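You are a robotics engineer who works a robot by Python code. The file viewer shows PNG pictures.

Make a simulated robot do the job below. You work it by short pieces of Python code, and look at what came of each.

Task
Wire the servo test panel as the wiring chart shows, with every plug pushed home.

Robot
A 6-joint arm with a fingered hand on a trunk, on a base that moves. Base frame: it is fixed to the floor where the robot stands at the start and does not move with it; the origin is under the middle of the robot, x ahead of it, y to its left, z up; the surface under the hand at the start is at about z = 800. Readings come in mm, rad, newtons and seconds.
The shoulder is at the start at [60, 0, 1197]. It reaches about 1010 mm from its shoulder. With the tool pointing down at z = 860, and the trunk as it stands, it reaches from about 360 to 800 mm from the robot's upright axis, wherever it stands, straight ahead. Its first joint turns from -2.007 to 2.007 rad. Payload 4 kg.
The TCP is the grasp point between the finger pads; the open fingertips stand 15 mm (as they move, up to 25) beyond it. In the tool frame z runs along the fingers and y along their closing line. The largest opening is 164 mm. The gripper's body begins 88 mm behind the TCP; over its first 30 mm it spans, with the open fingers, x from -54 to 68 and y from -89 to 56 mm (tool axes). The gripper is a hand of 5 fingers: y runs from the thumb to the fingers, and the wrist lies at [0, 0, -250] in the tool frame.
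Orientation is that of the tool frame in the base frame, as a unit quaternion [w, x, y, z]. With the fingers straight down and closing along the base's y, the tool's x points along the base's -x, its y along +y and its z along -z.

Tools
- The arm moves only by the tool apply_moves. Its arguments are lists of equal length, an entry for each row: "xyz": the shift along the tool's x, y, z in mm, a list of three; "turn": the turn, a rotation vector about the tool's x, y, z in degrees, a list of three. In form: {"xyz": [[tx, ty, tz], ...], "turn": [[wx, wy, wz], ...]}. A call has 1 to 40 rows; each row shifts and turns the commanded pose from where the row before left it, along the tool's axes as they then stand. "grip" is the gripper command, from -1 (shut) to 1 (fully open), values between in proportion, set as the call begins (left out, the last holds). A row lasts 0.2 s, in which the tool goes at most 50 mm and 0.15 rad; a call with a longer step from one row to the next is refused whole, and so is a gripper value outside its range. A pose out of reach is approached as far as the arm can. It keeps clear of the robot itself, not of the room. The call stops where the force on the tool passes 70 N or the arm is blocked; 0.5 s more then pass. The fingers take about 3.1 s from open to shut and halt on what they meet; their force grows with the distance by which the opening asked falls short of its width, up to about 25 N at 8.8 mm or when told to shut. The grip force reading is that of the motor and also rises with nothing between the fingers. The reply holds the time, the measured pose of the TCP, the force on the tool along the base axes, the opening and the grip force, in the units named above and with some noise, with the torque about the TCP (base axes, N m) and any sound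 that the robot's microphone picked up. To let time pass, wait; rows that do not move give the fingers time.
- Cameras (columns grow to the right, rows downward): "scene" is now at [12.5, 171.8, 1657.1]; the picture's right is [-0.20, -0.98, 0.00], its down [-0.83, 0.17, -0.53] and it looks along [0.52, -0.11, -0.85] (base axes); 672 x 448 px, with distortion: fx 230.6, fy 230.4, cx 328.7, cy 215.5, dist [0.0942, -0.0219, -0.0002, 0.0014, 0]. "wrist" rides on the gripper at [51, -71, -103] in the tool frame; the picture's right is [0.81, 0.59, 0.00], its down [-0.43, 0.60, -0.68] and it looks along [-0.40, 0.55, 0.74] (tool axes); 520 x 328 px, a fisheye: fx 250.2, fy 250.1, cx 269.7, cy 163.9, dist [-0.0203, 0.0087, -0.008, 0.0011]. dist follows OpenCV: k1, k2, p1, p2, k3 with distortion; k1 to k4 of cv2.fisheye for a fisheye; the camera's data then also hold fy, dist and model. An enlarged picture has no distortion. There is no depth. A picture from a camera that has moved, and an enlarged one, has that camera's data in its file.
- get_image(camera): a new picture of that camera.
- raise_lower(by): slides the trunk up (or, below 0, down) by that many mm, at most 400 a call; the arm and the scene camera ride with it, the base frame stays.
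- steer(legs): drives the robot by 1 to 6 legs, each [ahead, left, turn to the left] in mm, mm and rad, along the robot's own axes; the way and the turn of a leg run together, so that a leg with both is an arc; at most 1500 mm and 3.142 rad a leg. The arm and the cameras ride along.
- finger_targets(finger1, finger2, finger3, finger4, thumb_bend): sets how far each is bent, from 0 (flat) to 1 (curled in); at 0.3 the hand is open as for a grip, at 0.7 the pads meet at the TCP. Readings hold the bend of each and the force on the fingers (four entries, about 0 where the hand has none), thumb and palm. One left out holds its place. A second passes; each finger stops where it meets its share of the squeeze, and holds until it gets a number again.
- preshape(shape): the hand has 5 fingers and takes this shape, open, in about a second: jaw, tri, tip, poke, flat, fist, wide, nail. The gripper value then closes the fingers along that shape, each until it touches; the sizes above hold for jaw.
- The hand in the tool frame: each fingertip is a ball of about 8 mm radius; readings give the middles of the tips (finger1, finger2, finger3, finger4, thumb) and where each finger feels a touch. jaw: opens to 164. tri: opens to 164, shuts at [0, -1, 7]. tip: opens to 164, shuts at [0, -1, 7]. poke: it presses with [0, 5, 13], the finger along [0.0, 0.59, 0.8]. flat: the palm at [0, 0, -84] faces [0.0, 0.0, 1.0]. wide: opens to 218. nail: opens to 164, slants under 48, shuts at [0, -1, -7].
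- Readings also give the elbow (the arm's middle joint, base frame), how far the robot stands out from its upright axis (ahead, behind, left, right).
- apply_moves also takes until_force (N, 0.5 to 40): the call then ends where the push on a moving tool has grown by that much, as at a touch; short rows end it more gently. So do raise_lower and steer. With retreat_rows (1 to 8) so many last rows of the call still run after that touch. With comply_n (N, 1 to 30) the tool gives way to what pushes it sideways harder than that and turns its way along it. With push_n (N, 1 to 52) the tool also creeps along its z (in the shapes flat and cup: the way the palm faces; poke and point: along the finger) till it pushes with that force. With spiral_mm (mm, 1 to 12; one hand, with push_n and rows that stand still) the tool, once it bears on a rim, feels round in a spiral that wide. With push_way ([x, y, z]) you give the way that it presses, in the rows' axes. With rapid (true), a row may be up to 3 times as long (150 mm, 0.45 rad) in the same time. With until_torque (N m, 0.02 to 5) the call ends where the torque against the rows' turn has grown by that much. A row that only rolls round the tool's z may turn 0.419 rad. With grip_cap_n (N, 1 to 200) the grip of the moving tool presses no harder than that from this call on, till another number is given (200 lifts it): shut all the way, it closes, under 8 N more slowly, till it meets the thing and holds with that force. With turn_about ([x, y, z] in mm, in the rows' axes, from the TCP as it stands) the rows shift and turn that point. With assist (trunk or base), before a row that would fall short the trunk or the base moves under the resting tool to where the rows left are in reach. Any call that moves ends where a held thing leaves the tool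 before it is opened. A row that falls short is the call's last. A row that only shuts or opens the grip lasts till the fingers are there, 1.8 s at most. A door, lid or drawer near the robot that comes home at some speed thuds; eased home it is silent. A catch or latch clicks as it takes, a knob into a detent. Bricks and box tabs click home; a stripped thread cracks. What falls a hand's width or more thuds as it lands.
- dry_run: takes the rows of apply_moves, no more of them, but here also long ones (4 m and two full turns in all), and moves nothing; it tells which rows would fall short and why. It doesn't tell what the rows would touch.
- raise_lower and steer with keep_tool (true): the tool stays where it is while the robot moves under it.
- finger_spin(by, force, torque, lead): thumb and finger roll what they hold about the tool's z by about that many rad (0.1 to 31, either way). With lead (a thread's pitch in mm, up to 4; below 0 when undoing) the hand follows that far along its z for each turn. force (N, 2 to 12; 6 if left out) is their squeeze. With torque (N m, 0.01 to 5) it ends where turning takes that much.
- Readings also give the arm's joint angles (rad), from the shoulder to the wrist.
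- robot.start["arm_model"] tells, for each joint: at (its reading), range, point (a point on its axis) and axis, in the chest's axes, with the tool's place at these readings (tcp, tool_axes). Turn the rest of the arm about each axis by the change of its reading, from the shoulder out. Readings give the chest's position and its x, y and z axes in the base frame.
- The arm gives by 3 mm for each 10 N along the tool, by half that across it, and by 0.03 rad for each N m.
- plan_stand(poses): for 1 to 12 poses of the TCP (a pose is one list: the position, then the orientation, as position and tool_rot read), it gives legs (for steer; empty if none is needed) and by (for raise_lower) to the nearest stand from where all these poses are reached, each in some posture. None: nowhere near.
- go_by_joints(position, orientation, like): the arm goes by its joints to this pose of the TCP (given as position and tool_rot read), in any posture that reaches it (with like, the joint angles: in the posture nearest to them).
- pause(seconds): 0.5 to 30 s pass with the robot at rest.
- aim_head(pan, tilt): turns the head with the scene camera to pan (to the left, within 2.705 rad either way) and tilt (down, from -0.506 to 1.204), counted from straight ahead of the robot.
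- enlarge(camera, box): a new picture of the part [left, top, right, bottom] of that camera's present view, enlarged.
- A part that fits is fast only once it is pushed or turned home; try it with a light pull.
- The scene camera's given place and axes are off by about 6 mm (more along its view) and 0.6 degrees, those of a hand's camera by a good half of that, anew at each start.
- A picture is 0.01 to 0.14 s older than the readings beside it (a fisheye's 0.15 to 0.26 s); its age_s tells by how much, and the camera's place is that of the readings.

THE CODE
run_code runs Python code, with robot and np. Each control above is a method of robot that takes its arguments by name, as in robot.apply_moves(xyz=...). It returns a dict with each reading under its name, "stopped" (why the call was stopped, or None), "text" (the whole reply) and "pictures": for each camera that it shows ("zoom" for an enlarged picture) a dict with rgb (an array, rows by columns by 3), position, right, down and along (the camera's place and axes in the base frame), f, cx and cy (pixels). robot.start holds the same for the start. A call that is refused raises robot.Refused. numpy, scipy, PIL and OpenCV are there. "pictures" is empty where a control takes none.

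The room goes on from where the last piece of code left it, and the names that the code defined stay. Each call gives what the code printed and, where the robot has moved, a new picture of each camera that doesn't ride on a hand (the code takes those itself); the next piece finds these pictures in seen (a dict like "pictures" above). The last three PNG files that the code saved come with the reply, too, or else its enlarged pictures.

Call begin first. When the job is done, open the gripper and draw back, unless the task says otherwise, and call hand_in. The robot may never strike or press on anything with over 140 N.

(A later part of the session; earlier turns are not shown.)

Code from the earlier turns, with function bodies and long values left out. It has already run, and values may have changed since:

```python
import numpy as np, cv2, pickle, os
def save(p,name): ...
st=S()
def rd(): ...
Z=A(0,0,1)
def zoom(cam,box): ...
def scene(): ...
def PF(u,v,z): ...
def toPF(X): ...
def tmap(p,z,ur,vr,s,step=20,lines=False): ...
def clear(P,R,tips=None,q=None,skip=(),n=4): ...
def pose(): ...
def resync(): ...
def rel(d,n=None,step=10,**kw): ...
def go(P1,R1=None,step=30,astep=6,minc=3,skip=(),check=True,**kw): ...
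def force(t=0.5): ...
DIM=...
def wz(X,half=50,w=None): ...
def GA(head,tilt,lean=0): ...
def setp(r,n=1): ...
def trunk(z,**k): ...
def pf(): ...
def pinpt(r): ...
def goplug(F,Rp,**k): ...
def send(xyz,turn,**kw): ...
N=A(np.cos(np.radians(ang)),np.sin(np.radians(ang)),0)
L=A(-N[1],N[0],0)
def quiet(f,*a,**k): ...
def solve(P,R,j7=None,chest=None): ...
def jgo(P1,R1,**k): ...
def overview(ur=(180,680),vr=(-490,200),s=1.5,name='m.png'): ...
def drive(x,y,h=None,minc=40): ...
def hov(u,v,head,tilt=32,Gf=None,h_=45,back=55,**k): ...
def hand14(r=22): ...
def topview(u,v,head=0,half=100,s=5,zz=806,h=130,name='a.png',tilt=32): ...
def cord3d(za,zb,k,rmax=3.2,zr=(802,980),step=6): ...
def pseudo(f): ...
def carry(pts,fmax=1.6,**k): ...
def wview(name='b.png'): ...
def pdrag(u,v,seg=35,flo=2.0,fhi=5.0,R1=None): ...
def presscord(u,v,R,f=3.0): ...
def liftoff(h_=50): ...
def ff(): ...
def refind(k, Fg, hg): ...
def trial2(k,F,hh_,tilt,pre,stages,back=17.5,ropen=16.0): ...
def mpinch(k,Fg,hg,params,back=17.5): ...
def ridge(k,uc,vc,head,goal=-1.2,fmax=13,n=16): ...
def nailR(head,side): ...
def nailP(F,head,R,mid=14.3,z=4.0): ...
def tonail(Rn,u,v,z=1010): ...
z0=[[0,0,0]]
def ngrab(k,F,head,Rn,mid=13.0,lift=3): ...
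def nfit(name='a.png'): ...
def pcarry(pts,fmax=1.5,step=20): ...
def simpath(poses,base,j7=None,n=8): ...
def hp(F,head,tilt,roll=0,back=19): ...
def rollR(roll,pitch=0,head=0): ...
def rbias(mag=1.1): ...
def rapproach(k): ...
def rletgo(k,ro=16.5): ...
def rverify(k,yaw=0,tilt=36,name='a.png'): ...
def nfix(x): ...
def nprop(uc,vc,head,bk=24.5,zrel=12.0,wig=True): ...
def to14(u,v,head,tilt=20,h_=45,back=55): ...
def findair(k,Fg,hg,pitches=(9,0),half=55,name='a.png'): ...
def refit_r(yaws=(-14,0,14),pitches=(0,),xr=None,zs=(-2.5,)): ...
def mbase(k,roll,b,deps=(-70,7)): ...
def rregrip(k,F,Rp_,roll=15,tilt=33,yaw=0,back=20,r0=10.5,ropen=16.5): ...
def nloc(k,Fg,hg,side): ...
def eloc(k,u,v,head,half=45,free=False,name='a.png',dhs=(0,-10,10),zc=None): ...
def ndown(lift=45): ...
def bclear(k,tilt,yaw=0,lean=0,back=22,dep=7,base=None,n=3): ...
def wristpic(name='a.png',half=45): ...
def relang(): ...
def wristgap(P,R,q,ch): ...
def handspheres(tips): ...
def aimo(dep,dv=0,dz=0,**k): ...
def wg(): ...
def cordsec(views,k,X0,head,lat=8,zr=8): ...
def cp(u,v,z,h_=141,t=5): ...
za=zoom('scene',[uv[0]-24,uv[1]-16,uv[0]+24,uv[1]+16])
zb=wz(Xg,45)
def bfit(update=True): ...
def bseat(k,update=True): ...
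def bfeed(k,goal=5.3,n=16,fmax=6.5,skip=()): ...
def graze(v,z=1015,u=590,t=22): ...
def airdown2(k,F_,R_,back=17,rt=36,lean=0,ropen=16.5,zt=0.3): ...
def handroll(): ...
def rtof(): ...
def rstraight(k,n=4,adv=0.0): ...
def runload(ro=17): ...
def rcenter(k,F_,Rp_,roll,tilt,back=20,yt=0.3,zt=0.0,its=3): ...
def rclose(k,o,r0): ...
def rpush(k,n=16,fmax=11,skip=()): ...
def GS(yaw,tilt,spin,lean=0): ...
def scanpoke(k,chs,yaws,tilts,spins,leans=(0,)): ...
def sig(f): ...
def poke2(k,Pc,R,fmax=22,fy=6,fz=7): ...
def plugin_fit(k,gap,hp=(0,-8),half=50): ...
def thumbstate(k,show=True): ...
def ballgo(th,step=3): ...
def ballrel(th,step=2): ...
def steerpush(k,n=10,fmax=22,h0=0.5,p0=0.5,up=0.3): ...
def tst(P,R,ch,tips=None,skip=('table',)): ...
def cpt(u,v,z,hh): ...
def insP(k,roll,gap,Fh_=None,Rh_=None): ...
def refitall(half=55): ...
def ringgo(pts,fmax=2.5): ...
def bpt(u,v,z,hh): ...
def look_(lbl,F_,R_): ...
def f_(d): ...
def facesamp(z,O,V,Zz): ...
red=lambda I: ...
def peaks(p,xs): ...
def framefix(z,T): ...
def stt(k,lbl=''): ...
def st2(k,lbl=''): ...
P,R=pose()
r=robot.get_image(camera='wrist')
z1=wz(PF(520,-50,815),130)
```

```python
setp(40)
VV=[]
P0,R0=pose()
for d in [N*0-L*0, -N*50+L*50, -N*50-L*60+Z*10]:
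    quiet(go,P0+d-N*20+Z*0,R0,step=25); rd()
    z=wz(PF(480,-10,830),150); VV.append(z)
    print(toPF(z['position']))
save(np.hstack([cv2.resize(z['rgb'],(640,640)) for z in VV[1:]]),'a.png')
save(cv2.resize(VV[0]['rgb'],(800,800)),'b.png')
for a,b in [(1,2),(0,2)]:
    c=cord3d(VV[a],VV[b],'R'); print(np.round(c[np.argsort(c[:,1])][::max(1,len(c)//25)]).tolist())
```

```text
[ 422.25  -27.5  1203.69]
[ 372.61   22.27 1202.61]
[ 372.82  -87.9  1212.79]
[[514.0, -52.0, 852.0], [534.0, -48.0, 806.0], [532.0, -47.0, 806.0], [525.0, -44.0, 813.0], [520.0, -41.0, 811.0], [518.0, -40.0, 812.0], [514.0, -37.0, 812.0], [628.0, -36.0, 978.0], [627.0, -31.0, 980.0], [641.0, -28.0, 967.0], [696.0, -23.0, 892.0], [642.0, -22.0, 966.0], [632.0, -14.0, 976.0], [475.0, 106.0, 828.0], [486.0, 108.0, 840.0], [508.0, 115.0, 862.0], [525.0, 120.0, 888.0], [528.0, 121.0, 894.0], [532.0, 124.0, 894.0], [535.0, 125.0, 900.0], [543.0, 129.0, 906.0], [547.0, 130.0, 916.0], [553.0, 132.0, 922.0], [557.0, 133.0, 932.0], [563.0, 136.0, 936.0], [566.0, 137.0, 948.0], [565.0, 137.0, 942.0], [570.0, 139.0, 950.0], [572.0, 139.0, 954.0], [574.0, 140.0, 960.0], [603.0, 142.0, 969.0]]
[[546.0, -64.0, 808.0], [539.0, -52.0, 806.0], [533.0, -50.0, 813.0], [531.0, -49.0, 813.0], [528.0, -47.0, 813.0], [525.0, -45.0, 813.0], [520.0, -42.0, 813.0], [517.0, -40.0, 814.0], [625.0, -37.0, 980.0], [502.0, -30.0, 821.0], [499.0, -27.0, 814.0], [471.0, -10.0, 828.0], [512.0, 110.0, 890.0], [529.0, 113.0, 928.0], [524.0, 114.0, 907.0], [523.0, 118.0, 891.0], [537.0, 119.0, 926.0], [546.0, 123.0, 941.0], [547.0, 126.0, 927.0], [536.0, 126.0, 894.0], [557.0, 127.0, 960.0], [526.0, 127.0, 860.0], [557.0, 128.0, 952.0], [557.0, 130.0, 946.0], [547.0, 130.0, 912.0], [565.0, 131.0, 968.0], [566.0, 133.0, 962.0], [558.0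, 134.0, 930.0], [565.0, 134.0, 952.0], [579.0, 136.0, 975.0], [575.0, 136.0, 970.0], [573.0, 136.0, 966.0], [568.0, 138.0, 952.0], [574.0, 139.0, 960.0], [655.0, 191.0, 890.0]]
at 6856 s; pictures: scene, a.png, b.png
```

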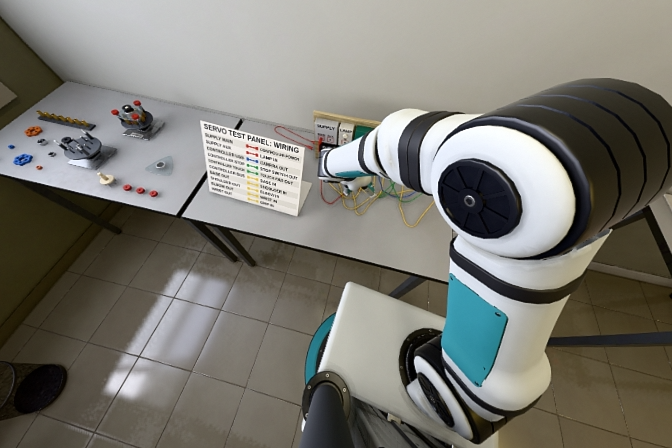

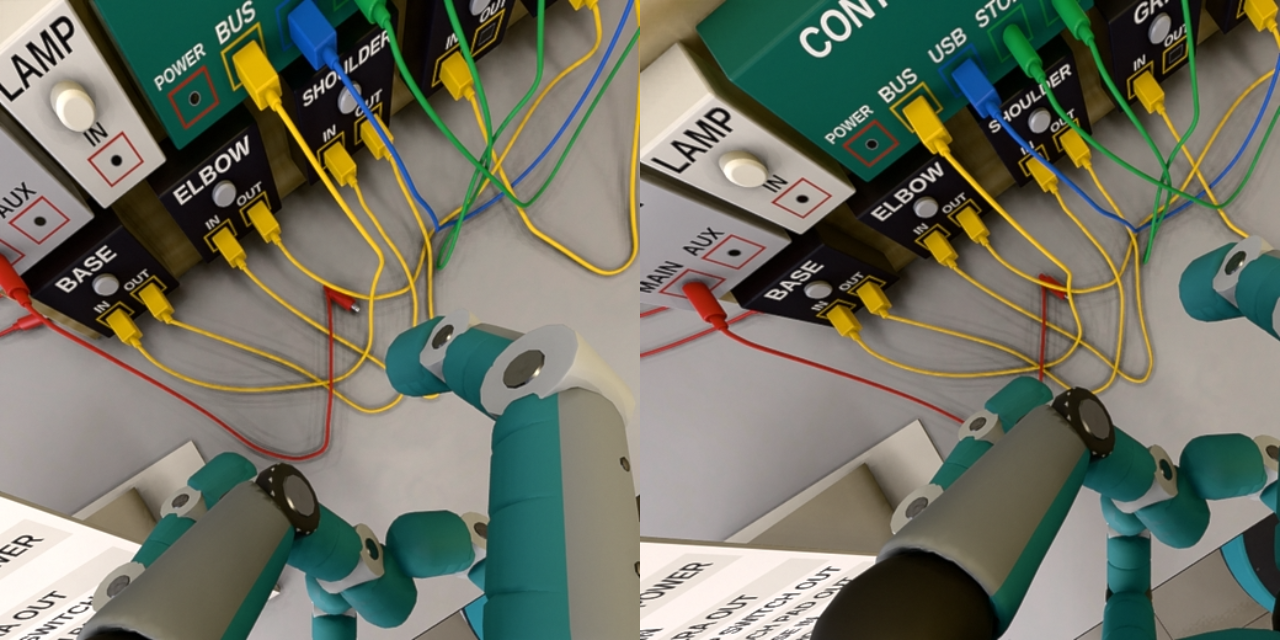

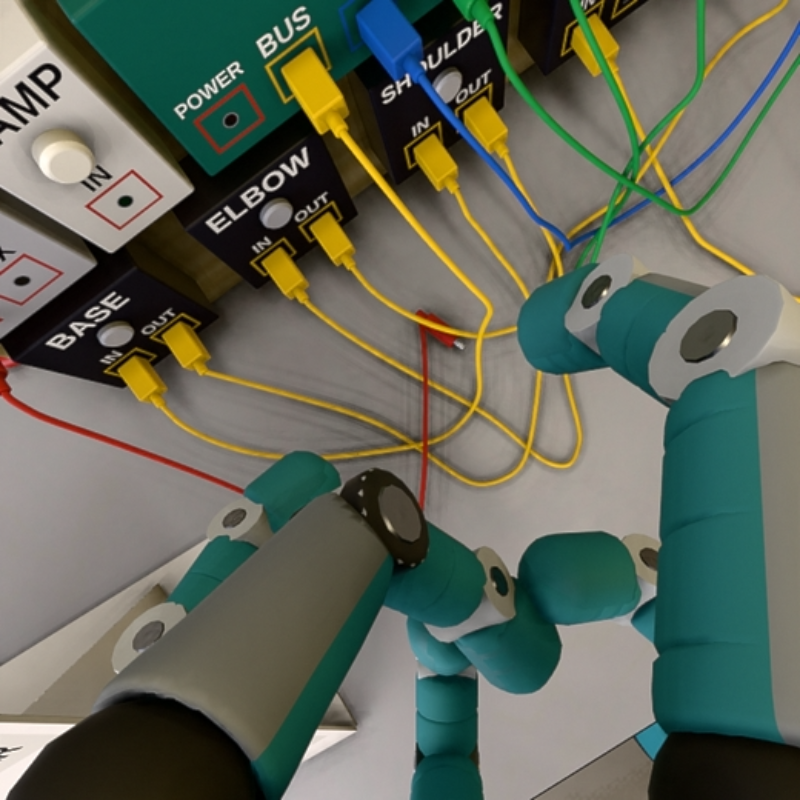

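```python
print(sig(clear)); print(pseudo(clear)); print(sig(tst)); print(pseudo(tst)); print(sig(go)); print(pseudo(go)); print(pseudo(pinpt))
sc=scene()
z=zoom('scene',[300,140,400,225]); save(cv2.resize(z['rgb'],None,fx=1.5,fy=1.5),'a.png')
setp(22)
for X in [(486,108,840),(470,104,825),(500,113,855)]:
  for h_ in (0,20,40):
    for t in (10,25):
      for ln in (0,-15,15):
        R=GA(h_,t,ln); P=PF(*X)+R[:,2]*12-R@pinpt(15)
        print(X,h_,t,ln,clear(P,R)[:2])
```

```text
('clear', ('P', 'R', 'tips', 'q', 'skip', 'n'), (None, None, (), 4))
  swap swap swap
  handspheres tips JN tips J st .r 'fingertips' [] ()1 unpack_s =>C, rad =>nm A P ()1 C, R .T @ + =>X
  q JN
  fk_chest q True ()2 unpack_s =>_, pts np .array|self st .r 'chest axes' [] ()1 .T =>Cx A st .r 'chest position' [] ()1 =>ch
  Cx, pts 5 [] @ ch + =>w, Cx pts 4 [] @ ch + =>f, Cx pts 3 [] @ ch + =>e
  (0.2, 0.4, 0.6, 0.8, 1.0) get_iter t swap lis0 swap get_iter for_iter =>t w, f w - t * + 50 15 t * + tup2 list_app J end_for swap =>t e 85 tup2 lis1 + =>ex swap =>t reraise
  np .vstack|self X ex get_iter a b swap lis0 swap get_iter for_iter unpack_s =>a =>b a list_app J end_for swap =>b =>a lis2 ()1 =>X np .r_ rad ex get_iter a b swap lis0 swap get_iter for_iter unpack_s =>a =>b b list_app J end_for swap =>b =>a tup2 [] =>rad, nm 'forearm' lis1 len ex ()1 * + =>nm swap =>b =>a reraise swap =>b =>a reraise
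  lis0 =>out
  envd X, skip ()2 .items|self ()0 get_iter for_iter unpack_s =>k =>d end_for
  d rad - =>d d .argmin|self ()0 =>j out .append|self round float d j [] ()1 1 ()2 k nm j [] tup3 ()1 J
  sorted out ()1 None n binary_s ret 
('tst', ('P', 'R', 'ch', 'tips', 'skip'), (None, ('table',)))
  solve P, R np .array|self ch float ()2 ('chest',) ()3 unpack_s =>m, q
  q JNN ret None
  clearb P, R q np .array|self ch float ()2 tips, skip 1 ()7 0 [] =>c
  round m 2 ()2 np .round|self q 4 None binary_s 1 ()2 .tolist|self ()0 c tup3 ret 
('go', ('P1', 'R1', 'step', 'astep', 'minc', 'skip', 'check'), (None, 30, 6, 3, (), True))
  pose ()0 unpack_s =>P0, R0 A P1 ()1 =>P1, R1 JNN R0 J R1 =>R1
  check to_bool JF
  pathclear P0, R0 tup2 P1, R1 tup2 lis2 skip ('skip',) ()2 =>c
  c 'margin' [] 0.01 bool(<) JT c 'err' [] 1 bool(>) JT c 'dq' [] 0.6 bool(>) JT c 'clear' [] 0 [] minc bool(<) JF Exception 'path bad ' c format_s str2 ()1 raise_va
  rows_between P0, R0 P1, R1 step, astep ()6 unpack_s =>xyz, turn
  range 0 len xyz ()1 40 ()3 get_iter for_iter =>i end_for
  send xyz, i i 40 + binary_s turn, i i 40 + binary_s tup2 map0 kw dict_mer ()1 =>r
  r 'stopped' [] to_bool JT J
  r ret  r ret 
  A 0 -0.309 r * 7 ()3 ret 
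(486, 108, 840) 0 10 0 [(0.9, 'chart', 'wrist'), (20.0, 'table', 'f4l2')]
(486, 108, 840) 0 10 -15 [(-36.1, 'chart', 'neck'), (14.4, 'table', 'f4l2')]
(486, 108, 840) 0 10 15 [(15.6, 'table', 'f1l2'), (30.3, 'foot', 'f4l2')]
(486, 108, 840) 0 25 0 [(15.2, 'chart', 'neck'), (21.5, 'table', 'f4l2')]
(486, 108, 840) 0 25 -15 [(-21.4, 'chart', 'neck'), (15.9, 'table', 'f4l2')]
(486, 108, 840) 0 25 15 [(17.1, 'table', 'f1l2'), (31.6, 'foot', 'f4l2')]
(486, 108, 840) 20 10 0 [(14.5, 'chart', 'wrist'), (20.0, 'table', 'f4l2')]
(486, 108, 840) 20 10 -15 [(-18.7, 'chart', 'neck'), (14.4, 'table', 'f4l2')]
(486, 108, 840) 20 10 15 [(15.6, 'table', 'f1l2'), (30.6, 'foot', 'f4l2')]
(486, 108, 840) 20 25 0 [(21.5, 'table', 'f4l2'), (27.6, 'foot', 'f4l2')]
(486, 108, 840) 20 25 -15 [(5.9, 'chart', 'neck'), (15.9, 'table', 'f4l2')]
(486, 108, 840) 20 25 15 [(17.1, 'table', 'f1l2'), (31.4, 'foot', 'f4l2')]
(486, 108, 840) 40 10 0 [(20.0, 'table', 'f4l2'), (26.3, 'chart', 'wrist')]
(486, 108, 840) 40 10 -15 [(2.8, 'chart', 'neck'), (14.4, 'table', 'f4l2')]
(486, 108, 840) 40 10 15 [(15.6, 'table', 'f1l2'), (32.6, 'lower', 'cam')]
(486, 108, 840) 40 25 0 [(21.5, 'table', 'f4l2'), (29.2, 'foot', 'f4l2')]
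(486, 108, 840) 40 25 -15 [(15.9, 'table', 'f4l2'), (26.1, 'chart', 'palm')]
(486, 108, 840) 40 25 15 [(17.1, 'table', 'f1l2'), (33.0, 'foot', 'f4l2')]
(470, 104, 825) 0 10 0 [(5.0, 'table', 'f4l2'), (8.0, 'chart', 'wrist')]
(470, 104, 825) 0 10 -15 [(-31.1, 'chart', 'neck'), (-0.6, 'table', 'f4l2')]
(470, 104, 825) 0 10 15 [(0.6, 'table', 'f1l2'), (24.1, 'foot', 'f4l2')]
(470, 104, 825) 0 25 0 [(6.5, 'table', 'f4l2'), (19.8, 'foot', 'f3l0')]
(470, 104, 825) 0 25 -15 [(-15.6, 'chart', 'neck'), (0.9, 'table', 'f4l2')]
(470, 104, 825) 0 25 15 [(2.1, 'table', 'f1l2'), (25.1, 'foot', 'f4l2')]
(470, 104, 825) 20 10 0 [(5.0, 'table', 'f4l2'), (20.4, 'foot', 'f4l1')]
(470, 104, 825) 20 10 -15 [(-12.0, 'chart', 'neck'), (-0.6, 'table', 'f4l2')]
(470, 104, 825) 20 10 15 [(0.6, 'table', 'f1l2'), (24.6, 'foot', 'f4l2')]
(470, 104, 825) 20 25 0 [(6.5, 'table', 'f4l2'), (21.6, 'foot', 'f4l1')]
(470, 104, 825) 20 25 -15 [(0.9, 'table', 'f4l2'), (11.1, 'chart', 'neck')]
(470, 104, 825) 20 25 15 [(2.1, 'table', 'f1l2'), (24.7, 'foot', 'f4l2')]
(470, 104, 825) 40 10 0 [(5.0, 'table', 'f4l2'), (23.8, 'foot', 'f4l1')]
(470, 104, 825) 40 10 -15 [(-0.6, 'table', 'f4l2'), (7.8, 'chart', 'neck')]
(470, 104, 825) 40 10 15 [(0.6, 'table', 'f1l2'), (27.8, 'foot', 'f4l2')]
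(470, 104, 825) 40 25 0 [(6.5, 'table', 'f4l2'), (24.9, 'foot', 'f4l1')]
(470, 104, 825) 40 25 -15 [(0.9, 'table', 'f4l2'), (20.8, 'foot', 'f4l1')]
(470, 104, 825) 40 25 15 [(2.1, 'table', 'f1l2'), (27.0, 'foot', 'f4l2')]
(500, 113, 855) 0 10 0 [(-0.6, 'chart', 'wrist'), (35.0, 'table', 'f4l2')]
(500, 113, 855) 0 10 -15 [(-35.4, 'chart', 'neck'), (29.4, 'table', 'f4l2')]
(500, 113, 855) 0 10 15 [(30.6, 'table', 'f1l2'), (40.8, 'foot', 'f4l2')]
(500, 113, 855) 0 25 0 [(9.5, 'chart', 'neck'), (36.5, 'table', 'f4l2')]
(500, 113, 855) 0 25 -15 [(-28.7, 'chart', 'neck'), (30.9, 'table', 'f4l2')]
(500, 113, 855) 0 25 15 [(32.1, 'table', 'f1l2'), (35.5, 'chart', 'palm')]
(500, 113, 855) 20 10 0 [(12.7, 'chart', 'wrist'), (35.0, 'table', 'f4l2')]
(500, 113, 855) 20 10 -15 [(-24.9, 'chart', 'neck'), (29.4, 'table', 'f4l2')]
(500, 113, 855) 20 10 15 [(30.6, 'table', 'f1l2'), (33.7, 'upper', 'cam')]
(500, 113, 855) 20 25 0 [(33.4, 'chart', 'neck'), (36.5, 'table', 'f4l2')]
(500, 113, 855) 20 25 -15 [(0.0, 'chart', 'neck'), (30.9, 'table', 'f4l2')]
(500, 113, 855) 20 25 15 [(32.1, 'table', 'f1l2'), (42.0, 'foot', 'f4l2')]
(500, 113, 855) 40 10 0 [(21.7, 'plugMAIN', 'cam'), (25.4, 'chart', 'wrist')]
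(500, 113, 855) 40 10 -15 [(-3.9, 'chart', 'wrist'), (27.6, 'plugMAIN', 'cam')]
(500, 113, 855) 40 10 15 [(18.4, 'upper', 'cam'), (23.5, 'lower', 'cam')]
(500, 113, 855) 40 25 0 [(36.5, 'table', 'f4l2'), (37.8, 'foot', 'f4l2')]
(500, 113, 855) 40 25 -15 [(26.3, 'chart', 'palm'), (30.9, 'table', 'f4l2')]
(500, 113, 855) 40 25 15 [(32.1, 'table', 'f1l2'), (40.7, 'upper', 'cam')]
at 6857 s; pictures: scene, a.png
```

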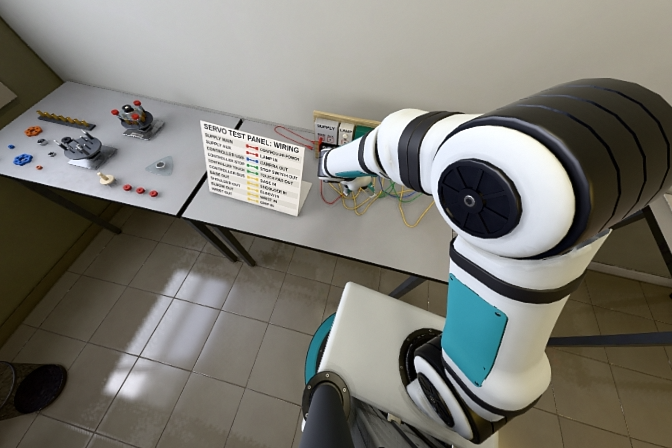

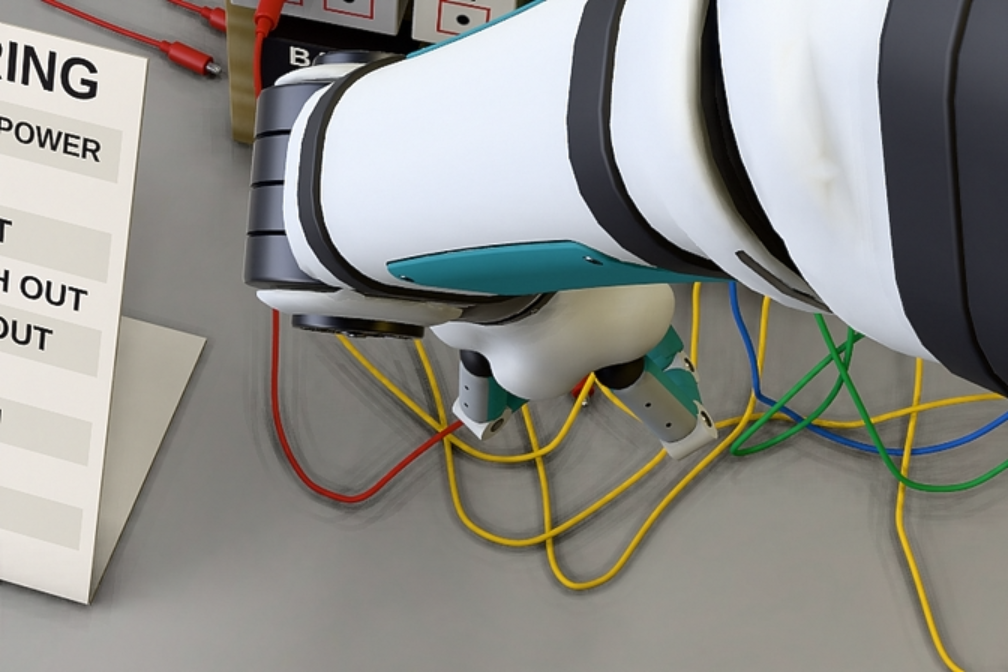

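```python
setp(28)
R=GA(25,25,4); Xc=PF(488,108,842); P=Xc+R[:,2]*14-R@pinpt(15)
quiet(go,PF(430,20,1000),R,step=25)
quiet(go,P-R[:,2]*55,R,step=20); rd()
za=wz(Xc,70)
quiet(go,P-R[:,2]*55-L*25,R,step=20); rd()
zb=wz(Xc,70)
c=cord3d(za,zb,'R'); print(np.round(c[np.argsort(c[:,0])][::max(1,len(c)//20)]).tolist())
save(np.hstack([cv2.resize(z['rgb'],(640,640)) for z in (za,zb)]),'a.png')
```

```text
Traceback (most recent call last):
  File "code727", line 3, in <module>
    quiet(go,PF(430,20,1000),R,step=25)
    ~~~~~^^^^^^^^^^^^^^^^^^^^^^^^^^^^^^
  File "code62", line 5, in quiet
    with contextlib.redirect_stdout(b): r=f(*a,**k)
                                          ~^^^^^^^^
Exception: path bad {'q': array([-0.62,  0.57,  0.  ,  1.86,  0.11,  0.27, -3.14]), 'margin': -0.14, 'err': 0.0, 'dq': 0.39, 'clear': (89.7, 'chart', 'f4l0')}
at 6858 s; pictures: scene
```

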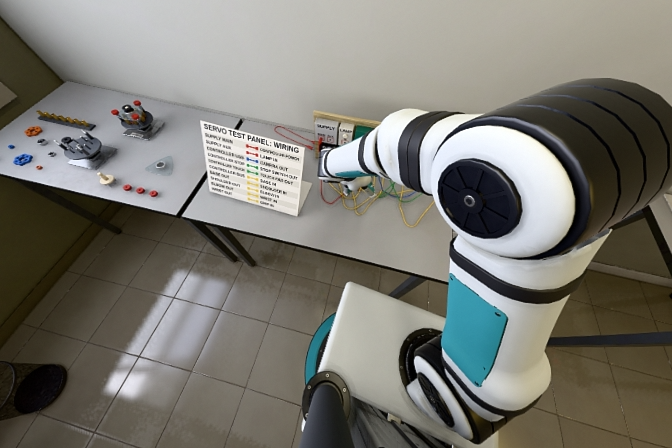

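```python
print(pseudo(jgo)); print(pseudo(solve)); print(st.r['joint angles'])
ch=st.r['chest position']
for X,h_,t in [((488,108,842),25,25),((488,108,842),30,35),((488,108,842),20,35),((440,70,860),25,30),((372,22,872),25,30),((372,22,872),40,30),((390,20,1000),25,30),((400,20,1070),25,30),((400,20,1070),25,45)]:
    R=GA(h_,t,0); P=PF(*X)-R@pinpt(8)
    print(X,h_,t,tst(P,R,ch))
```

```text
runway jway P1, R1 ()2 tup1 map0 k dict_mer ()1 ret 
  chest JNN A st .r 'chest position' [] ()1 J chest =>ch np .array|self st .r 'chest axes' [] ()1 .T =>C, C .T A P ()1 R None None sli2 2 tup2 [] 250 * - ch - @ =>wv_ np .arctan2|self wv_ 1 [] wv_ 0 [] 59 - ()2 neg =>j1 lis0 =>out
  (0, 1.2, -1.2) get_iter for_iter =>j5 end_for
  ik P, R j1 0.4 0 1.7 j5 0.7 0 lis7 ch ('chest',) ()4 unpack_s =>q, e =>m
  e 1 bool(>) JF J
  q np .pi + 2 np .pi * % np .pi - =>q
  q 5 [] 0 bool(<) JF q 5 copy copy [] -1 *= swap swap => q 4 [] 2 np .pi * + 2 np .pi * % np .pi - q 4 => q 6 [] 2 np .pi * + 2 np .pi * % np .pi - q 6 =>
  q 3 [] 0 bool(>) JT J out .append|self float np .min|self np .minimum|self q LO - HI q - ()2 JI [] ()1 ()1 q tup2 ()1 J
  out to_bool JF max out <fn> ('key',) ()2 ret  (-9, None) ret 
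[-0.82, 0.36, 0.0, 2.079, -1.119, 0.787, -1.562]
(488, 108, 842) 25 25 (0.34, [-0.3, 0.3, -2.7], (30.2, 'chart', 'palm'))
(488, 108, 842) 30 35 (0.46, [-2.4, 0.1, -0.7], (35.3, 'chart', 'palm'))
(488, 108, 842) 20 35 (1.04, [-1.7, 0.2, -1.2], (26.4, 'chart', 'palm'))
(440, 70, 860) 25 30 (0.83, [-1.8, 0.1, -1.2], (46.5, 'chart', 'f4l0'))
(372, 22, 872) 25 30 (0.24, [-2.6, 0.2, -0.3], (91.7, 'chart', 'f4l0'))
(372, 22, 872) 40 30 (0.13, [2.7, 0.2, 0.3], (101.6, 'chart', 'f4l1'))
(390, 20, 1000) 25 30 (0.51, [-0.7, 0.1, -2.3], (105.7, 'chart', 'f4l1'))
(400, 20, 1070) 25 30 (0.26, [-0.3, 0.3, -2.7], (117.3, 'chart', 'f4l1'))
(400, 20, 1070) 25 45 (0.37, [-2.5, 0.2, -0.6], (119.9, 'chart', 'f4l2'))
at 6858 s; pictures: none, as the robot has not moved
```

```python
route=[((488,108,842),20,25),((440,70,860),20,25),((372,22,872),20,25),((390,20,1000),20,25),((400,20,1070),20,25),((330,0,1000),20,25),((330,-30,860),20,25)]
for ch_ in [(-134,-304,1130),(-134,-304,1050),(-134,-150,1130),(-134,-50,1130),(-134,-50,1230),(-134,-400,1130)]:
    o=[]
    for X,h_,t in route:
        R=GA(h_,t,4); P=PF(*X)-R@pinpt(8)
        r_=tst(P,R,ch_); o.append((r_[0],r_[1],r_[2][0]) if r_ else None)
    print(ch_,o)
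print(pseudo(drive)); print(pseudo(trunk))
```

```text
(-134, -304, 1130) [(0.27, [-0.1, 0.4, -2.7], 33.6), (0.3, [-0.2, 0.3, -2.7], 47.7), (0.43, [-0.3, 0.2, -2.6], 89.5), (0.18, [-0.1, 0.4, -2.8], 104.0), (0.13, [-0.1, 0.6, -2.9], 115.2), (0.26, [-0.1, 0.4, -2.7], 148.9), (0.32, [-0.8, 0.0, -2.1], 148.9)]
(-134, -304, 1050) [(0.23, [-0.1, 0.5, -2.8], 33.6), (0.23, [-0.1, 0.4, -2.8], 47.7), (0.26, [-0.1, 0.3, -2.7], 89.5), (0.15, [-0.1, 0.6, -2.9], 104.0), (0.12, [-0.0, 0.8, -2.9], 115.2), (0.21, [-0.1, 0.6, -2.8], 148.9), (0.2, [-0.1, 0.2, -2.8], 148.9)]
(-134, -150, 1130) [(0.05, [0.3, 0.2, 3.0], 33.6), (0.31, [0.5, 0.1, 2.7], 47.7), (0.26, [1.2, 0.1, 2.0], 89.5), (0.12, [0.2, 0.4, 2.9], 104.0), (0.05, [0.2, 0.6, 3.0], 115.2), (0.15, [0.3, 0.4, 2.9], 148.9), (0.1, [1.9, 0.1, 1.1], 148.9)]
(-134, -50, 1130) [(0.59, [0.8, 0.2, 2.3], 33.6), (0.4, [1.0, 0.2, 1.9], 47.7), (0.18, [1.4, 0.2, 1.5], 89.5), (0.27, [0.5, 0.5, 2.5], 104.0), (0.26, [0.3, 0.6, 2.6], 115.2), (0.1, [0.5, 0.5, 2.4], 148.9), (0.07, [1.6, 0.3, 1.1], 148.9)]
(-134, -50, 1230) [(0.66, [1.9, 0.1, 1.2], 33.6), (0.47, [2.2, 0.2, 0.8], 47.7), (0.24, [2.4, 0.3, 0.5], 89.5), (0.23, [1.0, 0.2, 1.9], 104.0), (0.28, [0.5, 0.4, 2.4], 115.2), (0.05, [1.2, 0.2, 1.6], 148.9), (0.15, [2.4, 0.4, 0.3], 148.9)]
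(-134, -400, 1130) [(0.4, [-0.2, 0.5, -2.6], 33.6), (0.46, [-0.2, 0.4, -2.5], 47.7), (0.62, [-0.4, 0.3, -2.4], 89.5), (0.39, [-0.2, 0.5, -2.6], 104.0), (0.32, [-0.1, 0.7, -2.7], 115.2), (0.5, [-0.3, 0.5, -2.5], 148.9), (0.53, [-0.6, 0.2, -2.1], 148.9)]
  st .r 'robot x, y, heading' [] unpack_s =>X =>Y =>H pose ()0 unpack_s =>P =>R min P R X Y x y tup6 <fn> set_func np .linspace|self 0 1 15 ()3 get_iter ()0 ()1 =>c
  c 0 [] minc bool(<) JF Exception 'drive not clear ' c format_s str2 ()1 raise_va
  _drive x y h ()3 ret 
  upd robot .raise_lower () 'by' float z st .r 'chest position' [] 2 [] - ()1 map1 k dict_mer ()1 ()1 =>r rd ()0 resync ()0 print 'trunk' r 'stopped' [] r 'chest position' [] ()3 r ret
at 6858 s; pictures: none, as the robot has not moved
```

```python
print(toPF(pose()[0]))
drive(-138,-400,0); trunk(1130)
R=GA(20,25,4); Xc=PF(488,108,842); P=Xc+R[:,2]*14-R@pinpt(15)
quiet(jgo,PF(410,0,1000),R)
print(st.r['joint angles'])
quiet(go,P-R[:,2]*55,R,step=20); rd()
za=wz(Xc,70)
quiet(go,P-R[:,2]*55-L*25,R,step=20); rd()
zb=wz(Xc,70)
c=cord3d(za,zb,'R'); print(np.round(c[np.argsort(c[:,0])][::max(1,len(c)//20)]).tolist())
save(np.hstack([cv2.resize(z['rgb'],(640,640)) for z in (za,zb)]),'a.png')
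```

```text
[ 379.58  -81.89 1078.51]
drive None [-137.8, -399.0, -0.001]
trunk None [-136.0, -395.7, 1130.0]
[-0.761, 0.469, 0.0, 1.714, -0.136, 0.525, -2.716]
[[430.0, 73.0, 812.0], [435.0, 80.0, 812.0], [441.0, 86.0, 811.0], [451.0, 93.0, 816.0], [458.0, 96.0, 822.0], [462.0, 98.0, 823.0], [465.0, 99.0, 826.0], [468.0, 100.0, 828.0], [471.0, 100.0, 832.0], [473.0, 101.0, 833.0], [479.0, 102.0, 839.0], [481.0, 103.0, 842.0], [486.0, 104.0, 847.0], [488.0, 104.0, 850.0], [492.0, 104.0, 855.0], [496.0, 106.0, 858.0], [502.0, 107.0, 867.0], [508.0, 109.0, 873.0], [511.0, 111.0, 877.0], [516.0, 112.0, 884.0], [521.0, 114.0, 889.0], [524.0, 116.0, 892.0]]
at 6870 s; pictures: scene, a.png
```

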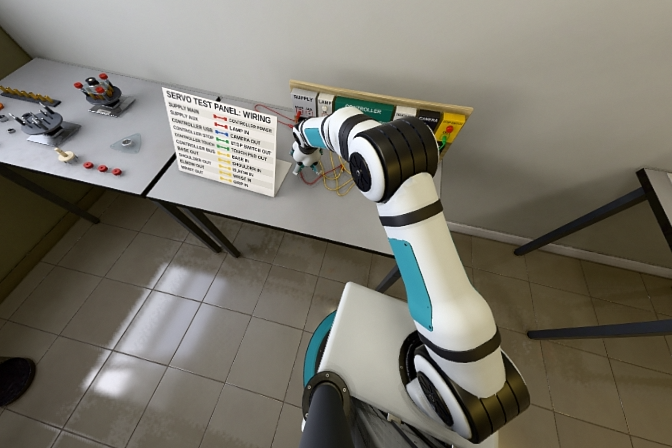

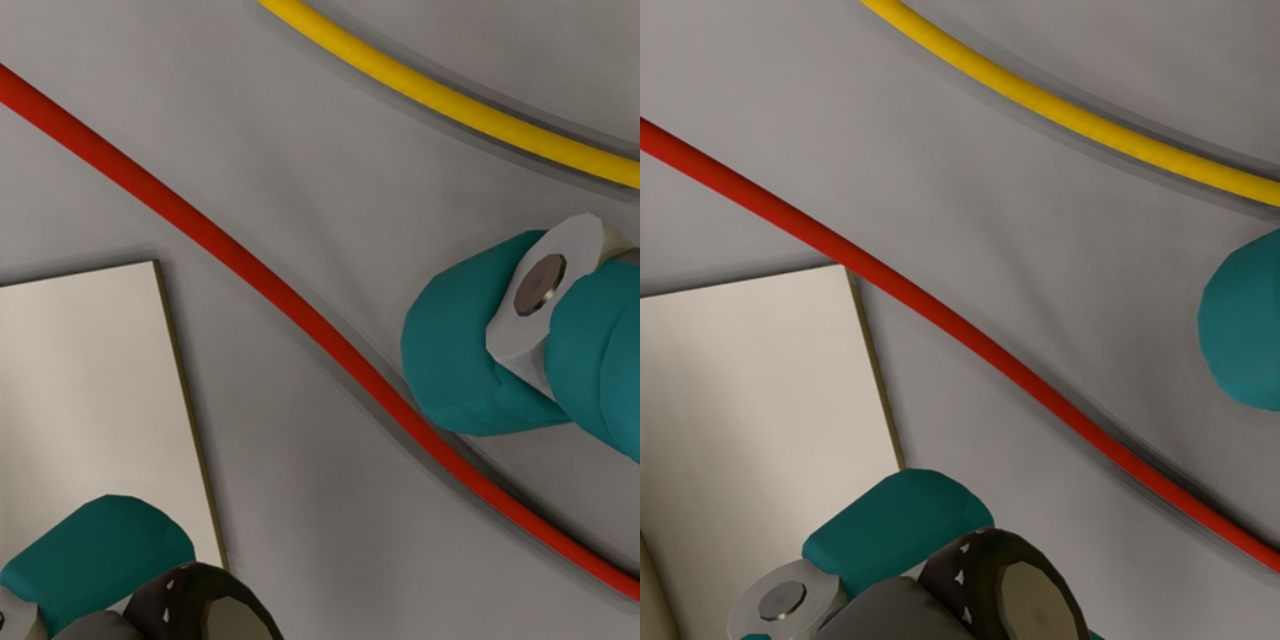

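```python
Xc=PF(488,104,850); P=Xc+R[:,2]*17-R@pinpt(15)
quiet(go,P-R[:,2]*45,R,step=15); quiet(go,P,R,step=8)
setp(12); setp(6); rd()
print(st.r['fingertips'],pf(),force())
z=wz(Xc,70); save(cv2.resize(z['rgb'],(640,640)),'a.png')
```

```text
[[7.0, -1.8, 6.1], [15.6, 21.4, -31.6], [-15.7, 22.1, -33.1], [-7.3, -1.8, 5.9], [-0.3, 28.2, -40.0]] (0.1, 0.0) [-0.4  -0.4   0.02]
at 6876 s; pictures: scene, a.png
```

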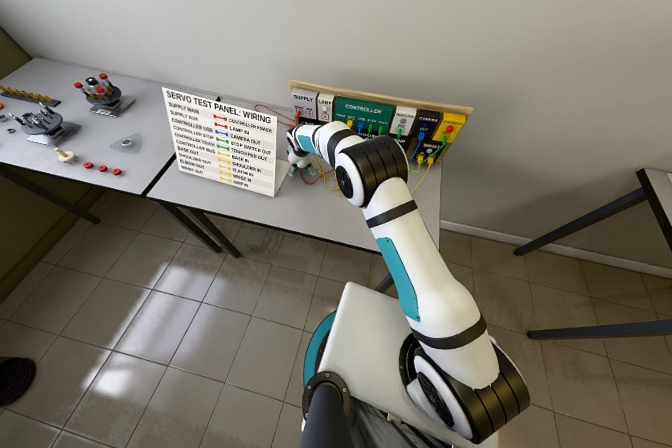

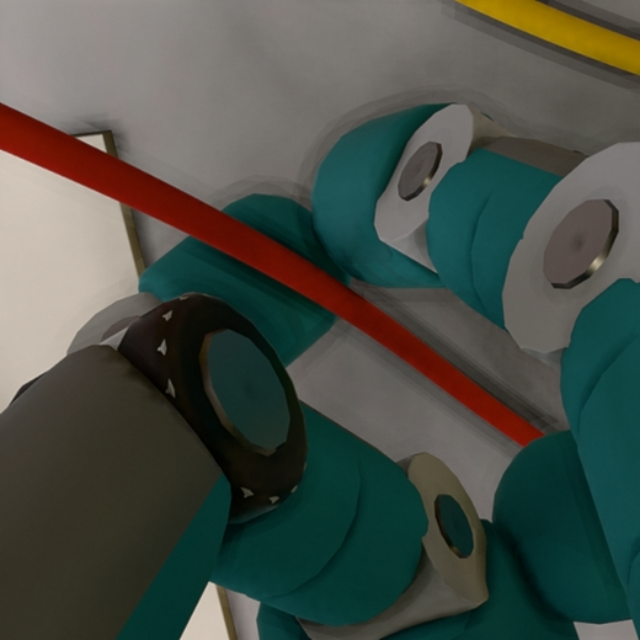

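```python
ok=ringgo([(470,90,855,20,25),(440,68,862,20,25),(410,46,868,20,25),(388,30,872,20,25),(375,22,874,20,25)],2.0)
z=zoom('scene',[290,130,380,220]); save(z['rgb'],'a.png')
z=wz(PF(470,-20,820),130); save(cv2.resize(z['rgb'],(700,700)),'b.png')
```

```text
(470, 90, 855) [-0.3  0.3  0.1] (0.1, 0.0) [-0.3  0.5 -2.5]
(440, 68, 862) [-0.   0.3 -0.2] (0.0, 0.0) [-0.4  0.5 -2.4]
(410, 46, 868) [ 0.   0.4 -0.1] (0.0, 0.1) [-0.4  0.4 -2.4]
(388, 30, 872) [ 0.1 -0.1 -0.1] (0.1, 0.1) [-0.5  0.4 -2.3]
(375, 22, 874) [ 0.5  0.4 -0.2] (0.1, 0.0) [-0.5  0.3 -2.3]
at 6887 s; pictures: scene, a.png, b.png
```

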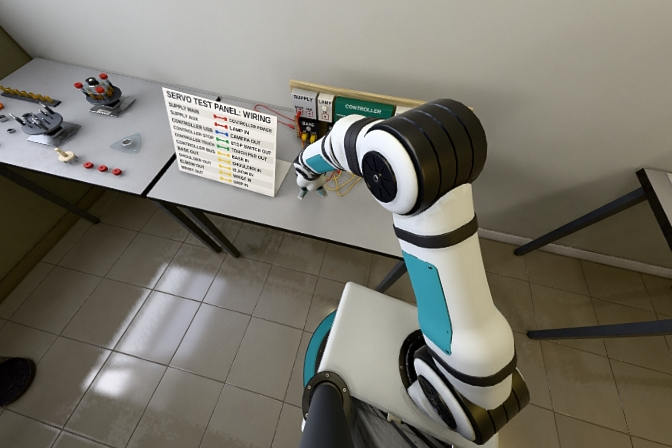

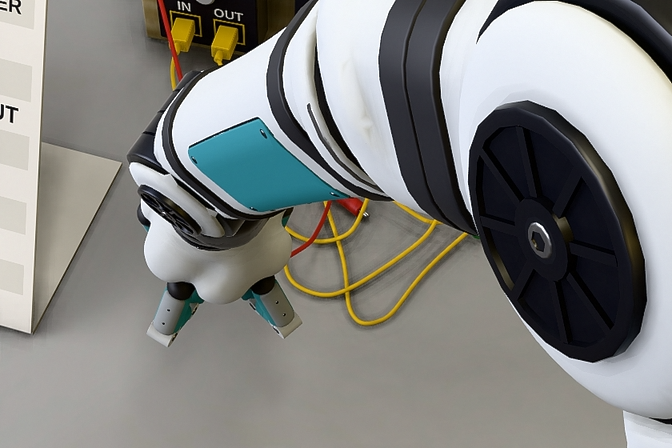

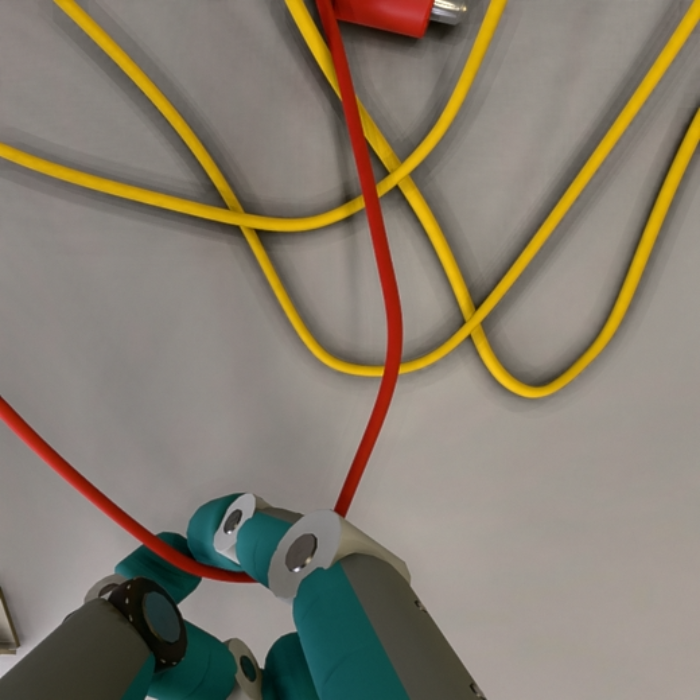

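```python
ok=ringgo([(378,20,910,20,25),(386,12,950,20,25),(398,2,990,20,25),(415,-8,1030,20,25),(436,-16,1065,20,25),(455,-14,1100,20,25),(462,0,1130,20,25)],1.8)
z=wz(PF(470,-20,880),130); save(cv2.resize(z['rgb'],(700,700)),'b.png')
```

```text
(378, 20, 910) [-0.   0.1  0.2] (0.0, 0.1) [-0.4  0.4 -2.4]
(386, 12, 950) [-0.1 -0.3  0. ] (0.0, 0.0) [-0.3  0.5 -2.5]
(398, 2, 990) [ 0.  -0.1 -0.4] (0.1, 0.0) [-0.3  0.5 -2.6]
(415, -8, 1030) [ 0.1  0.2 -0.4] (0.1, 0.0) [-0.2  0.6 -2.7]
(436, -16, 1065) [-0.3 -0.1 -0.2] (0.0, 0.0) [-0.2  0.7 -2.7]
(455, -14, 1100) [-0.   0.  -0.2] (0.1, 0.0) [-0.2  0.8 -2.8]
(462, 0, 1130) [ 0.4  0.5 -0.8] (0.0, 0.1) [-0.2  0.9 -2.8]
at 6906 s; pictures: scene, b.png
```

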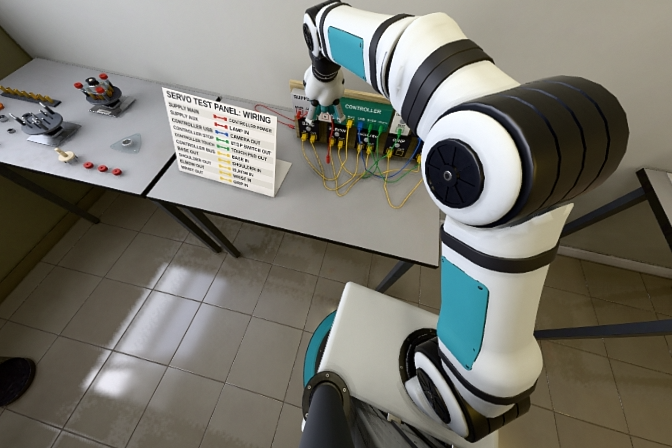

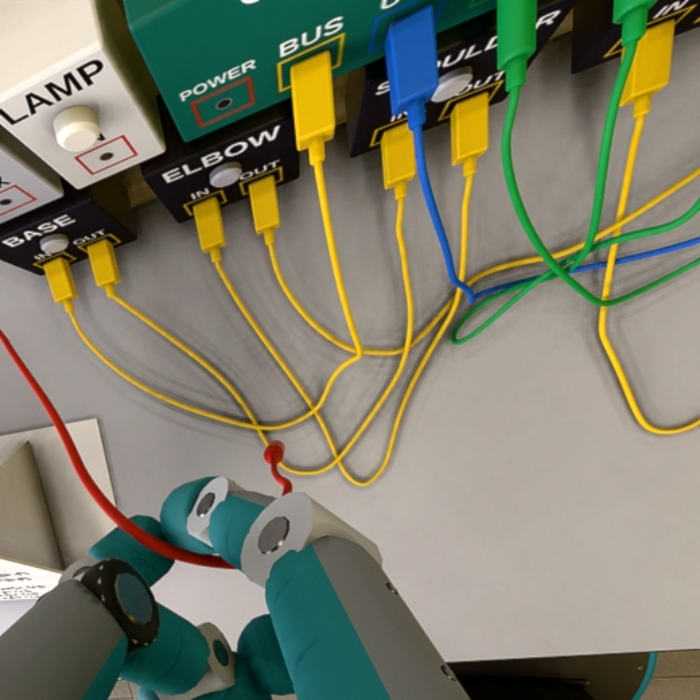

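```python
ok=ringgo([(440,10,1115,20,25),(415,20,1098,20,25),(392,32,1082,20,25)],1.8)
sc=scene()
z=zoom('scene',[285,120,365,215]); save(z['rgb'],'a.png')
zw=wz(PF(390,10,850),130); save(cv2.resize(zw['rgb'],(700,700)),'b.png')
c=cord3d(z,zw,'R',zr=(802,1090)); print(np.round(c[np.argsort(c[:,2])][::max(1,len(c)//20)]).tolist())
```

```text
(440, 10, 1115) [-0.1 -0.2 -0.3] (0.0, 0.0) [-0.2  0.8 -2.7]
(415, 20, 1098) [-0.2  0.2 -0.5] (0.0, 0.1) [-0.2  0.8 -2.7]
(392, 32, 1082) [ 0.3 -0.3 -0.4] (0.0, 0.0) [-0.2  0.8 -2.6]
[[374.0, 4.0, 902.0], [380.0, 6.0, 907.0], [395.0, 4.0, 985.0], [397.0, 2.0, 995.0], [393.0, -1.0, 1013.0], [396.0, -1.0, 1020.0]]
at 6913 s; pictures: scene, a.png, b.png
```

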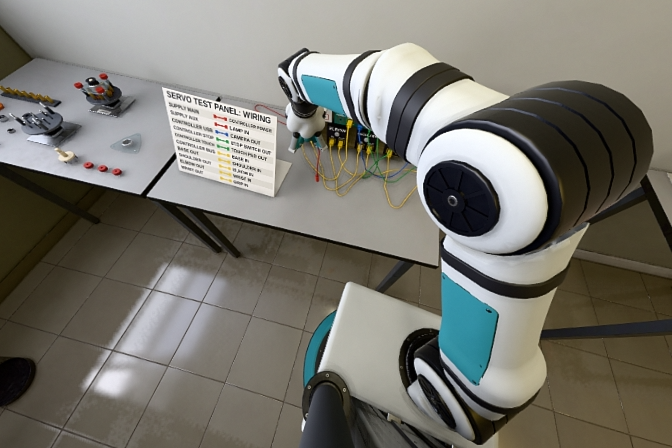

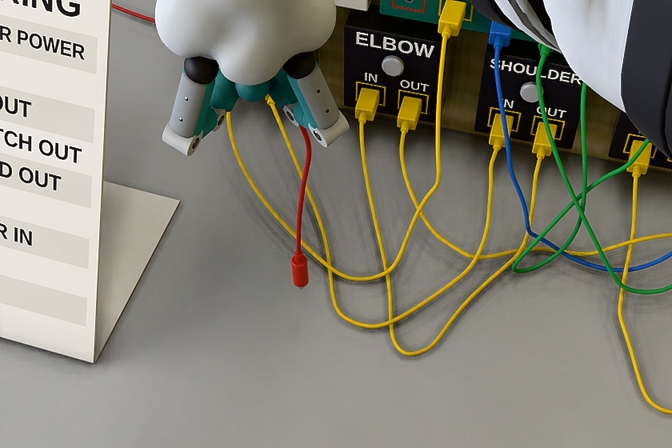

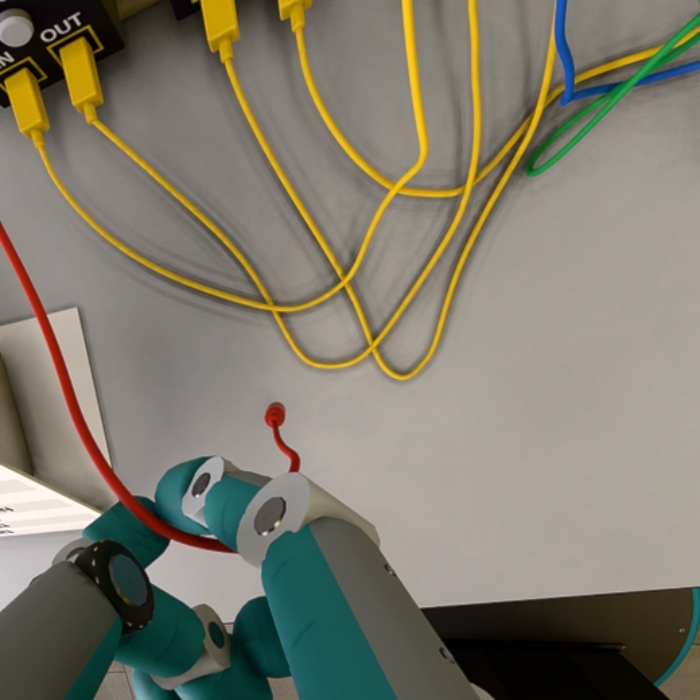

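```python
ok=ringgo([(385,10,1045,20,25),(384,-5,1018,20,25),(380,12,1000,20,25),(368,40,975,20,25),(355,70,940,20,25),(352,88,900,20,25),(372,92,860,20,25),(395,95,832,20,25)],1.8)
z=zoom('scene',[275,140,365,225]); save(z['rgb'],'a.png')
```

```text
(385, 10, 1045) [ 0.7 -0.1 -0.3] (0.0, 0.0) [-0.3  0.7 -2.6]
(384, -5, 1018) [ 0.5  0.2 -0.3] (0.0, 0.0) [-0.3  0.6 -2.6]
(380, 12, 1000) [ 0.2 -0.4 -0.5] (0.0, 0.0) [-0.3  0.6 -2.5]
(368, 40, 975) [ 0.3 -0.2 -0.1] (0.0, 0.0) [-0.4  0.5 -2.4]
(355, 70, 940) [0.  0.5 0. ] (0.0, 0.0) [-0.4  0.5 -2.3]
(352, 88, 900) [-0.2 -0.1  0.2] (0.0, 0.0) [-0.5  0.5 -2.2]
(372, 92, 860) [-0.1  0.  -0.1] (0.1, 0.0) [-0.5  0.4 -2.2]
(395, 95, 832) [ 0.5 -0.1 -0.2] (0.0, 0.0) [-0.5  0.4 -2.2]
at 6934 s; pictures: scene, a.png
```

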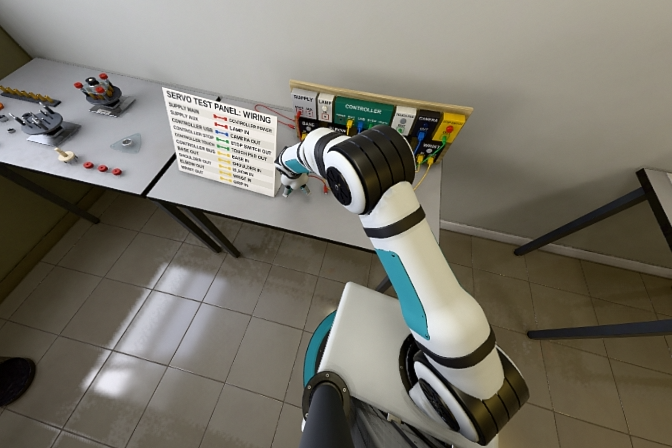

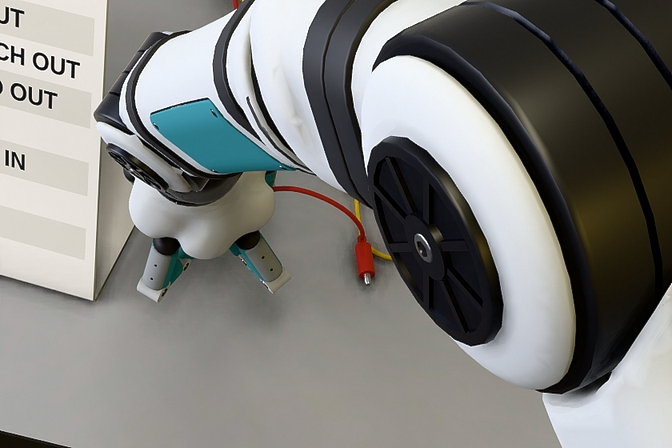

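```python
setp(28); 
P,R=pose(); quiet(go,P-R[:,2]*60,R,step=12); print(force())
quiet(go,PF(330,-20,960),GA(0,32),step=20)
z=topview(390,-20,half=130,s=4)
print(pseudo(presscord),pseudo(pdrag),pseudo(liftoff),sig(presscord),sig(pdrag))
```

```text
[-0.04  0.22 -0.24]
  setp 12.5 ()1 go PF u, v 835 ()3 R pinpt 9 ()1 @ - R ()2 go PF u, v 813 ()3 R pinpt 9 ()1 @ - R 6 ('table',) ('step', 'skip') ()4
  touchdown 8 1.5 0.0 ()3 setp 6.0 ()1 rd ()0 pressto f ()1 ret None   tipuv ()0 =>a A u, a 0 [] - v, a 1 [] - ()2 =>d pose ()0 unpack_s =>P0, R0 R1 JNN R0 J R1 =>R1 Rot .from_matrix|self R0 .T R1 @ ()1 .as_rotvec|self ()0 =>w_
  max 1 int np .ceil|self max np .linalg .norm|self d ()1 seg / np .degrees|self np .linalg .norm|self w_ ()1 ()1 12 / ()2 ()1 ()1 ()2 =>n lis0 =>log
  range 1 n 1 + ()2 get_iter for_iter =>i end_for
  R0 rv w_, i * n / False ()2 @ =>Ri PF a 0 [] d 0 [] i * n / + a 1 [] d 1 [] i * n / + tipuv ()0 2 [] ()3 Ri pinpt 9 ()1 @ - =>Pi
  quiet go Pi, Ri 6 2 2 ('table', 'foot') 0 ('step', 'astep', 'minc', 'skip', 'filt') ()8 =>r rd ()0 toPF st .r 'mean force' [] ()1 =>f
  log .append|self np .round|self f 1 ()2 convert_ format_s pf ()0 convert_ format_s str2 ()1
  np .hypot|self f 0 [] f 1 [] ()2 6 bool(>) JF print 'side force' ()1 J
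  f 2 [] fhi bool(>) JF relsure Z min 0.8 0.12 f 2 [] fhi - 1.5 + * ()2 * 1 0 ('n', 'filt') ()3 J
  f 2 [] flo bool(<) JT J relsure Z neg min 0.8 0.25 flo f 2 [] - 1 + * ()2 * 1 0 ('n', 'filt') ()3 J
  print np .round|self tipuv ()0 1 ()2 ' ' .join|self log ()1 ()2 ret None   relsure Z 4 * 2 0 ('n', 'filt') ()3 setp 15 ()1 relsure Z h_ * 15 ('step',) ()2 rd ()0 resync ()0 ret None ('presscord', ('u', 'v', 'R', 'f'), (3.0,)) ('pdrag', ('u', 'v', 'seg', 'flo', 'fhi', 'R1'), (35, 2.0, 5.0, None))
at 6941 s; pictures: scene, a.png
```

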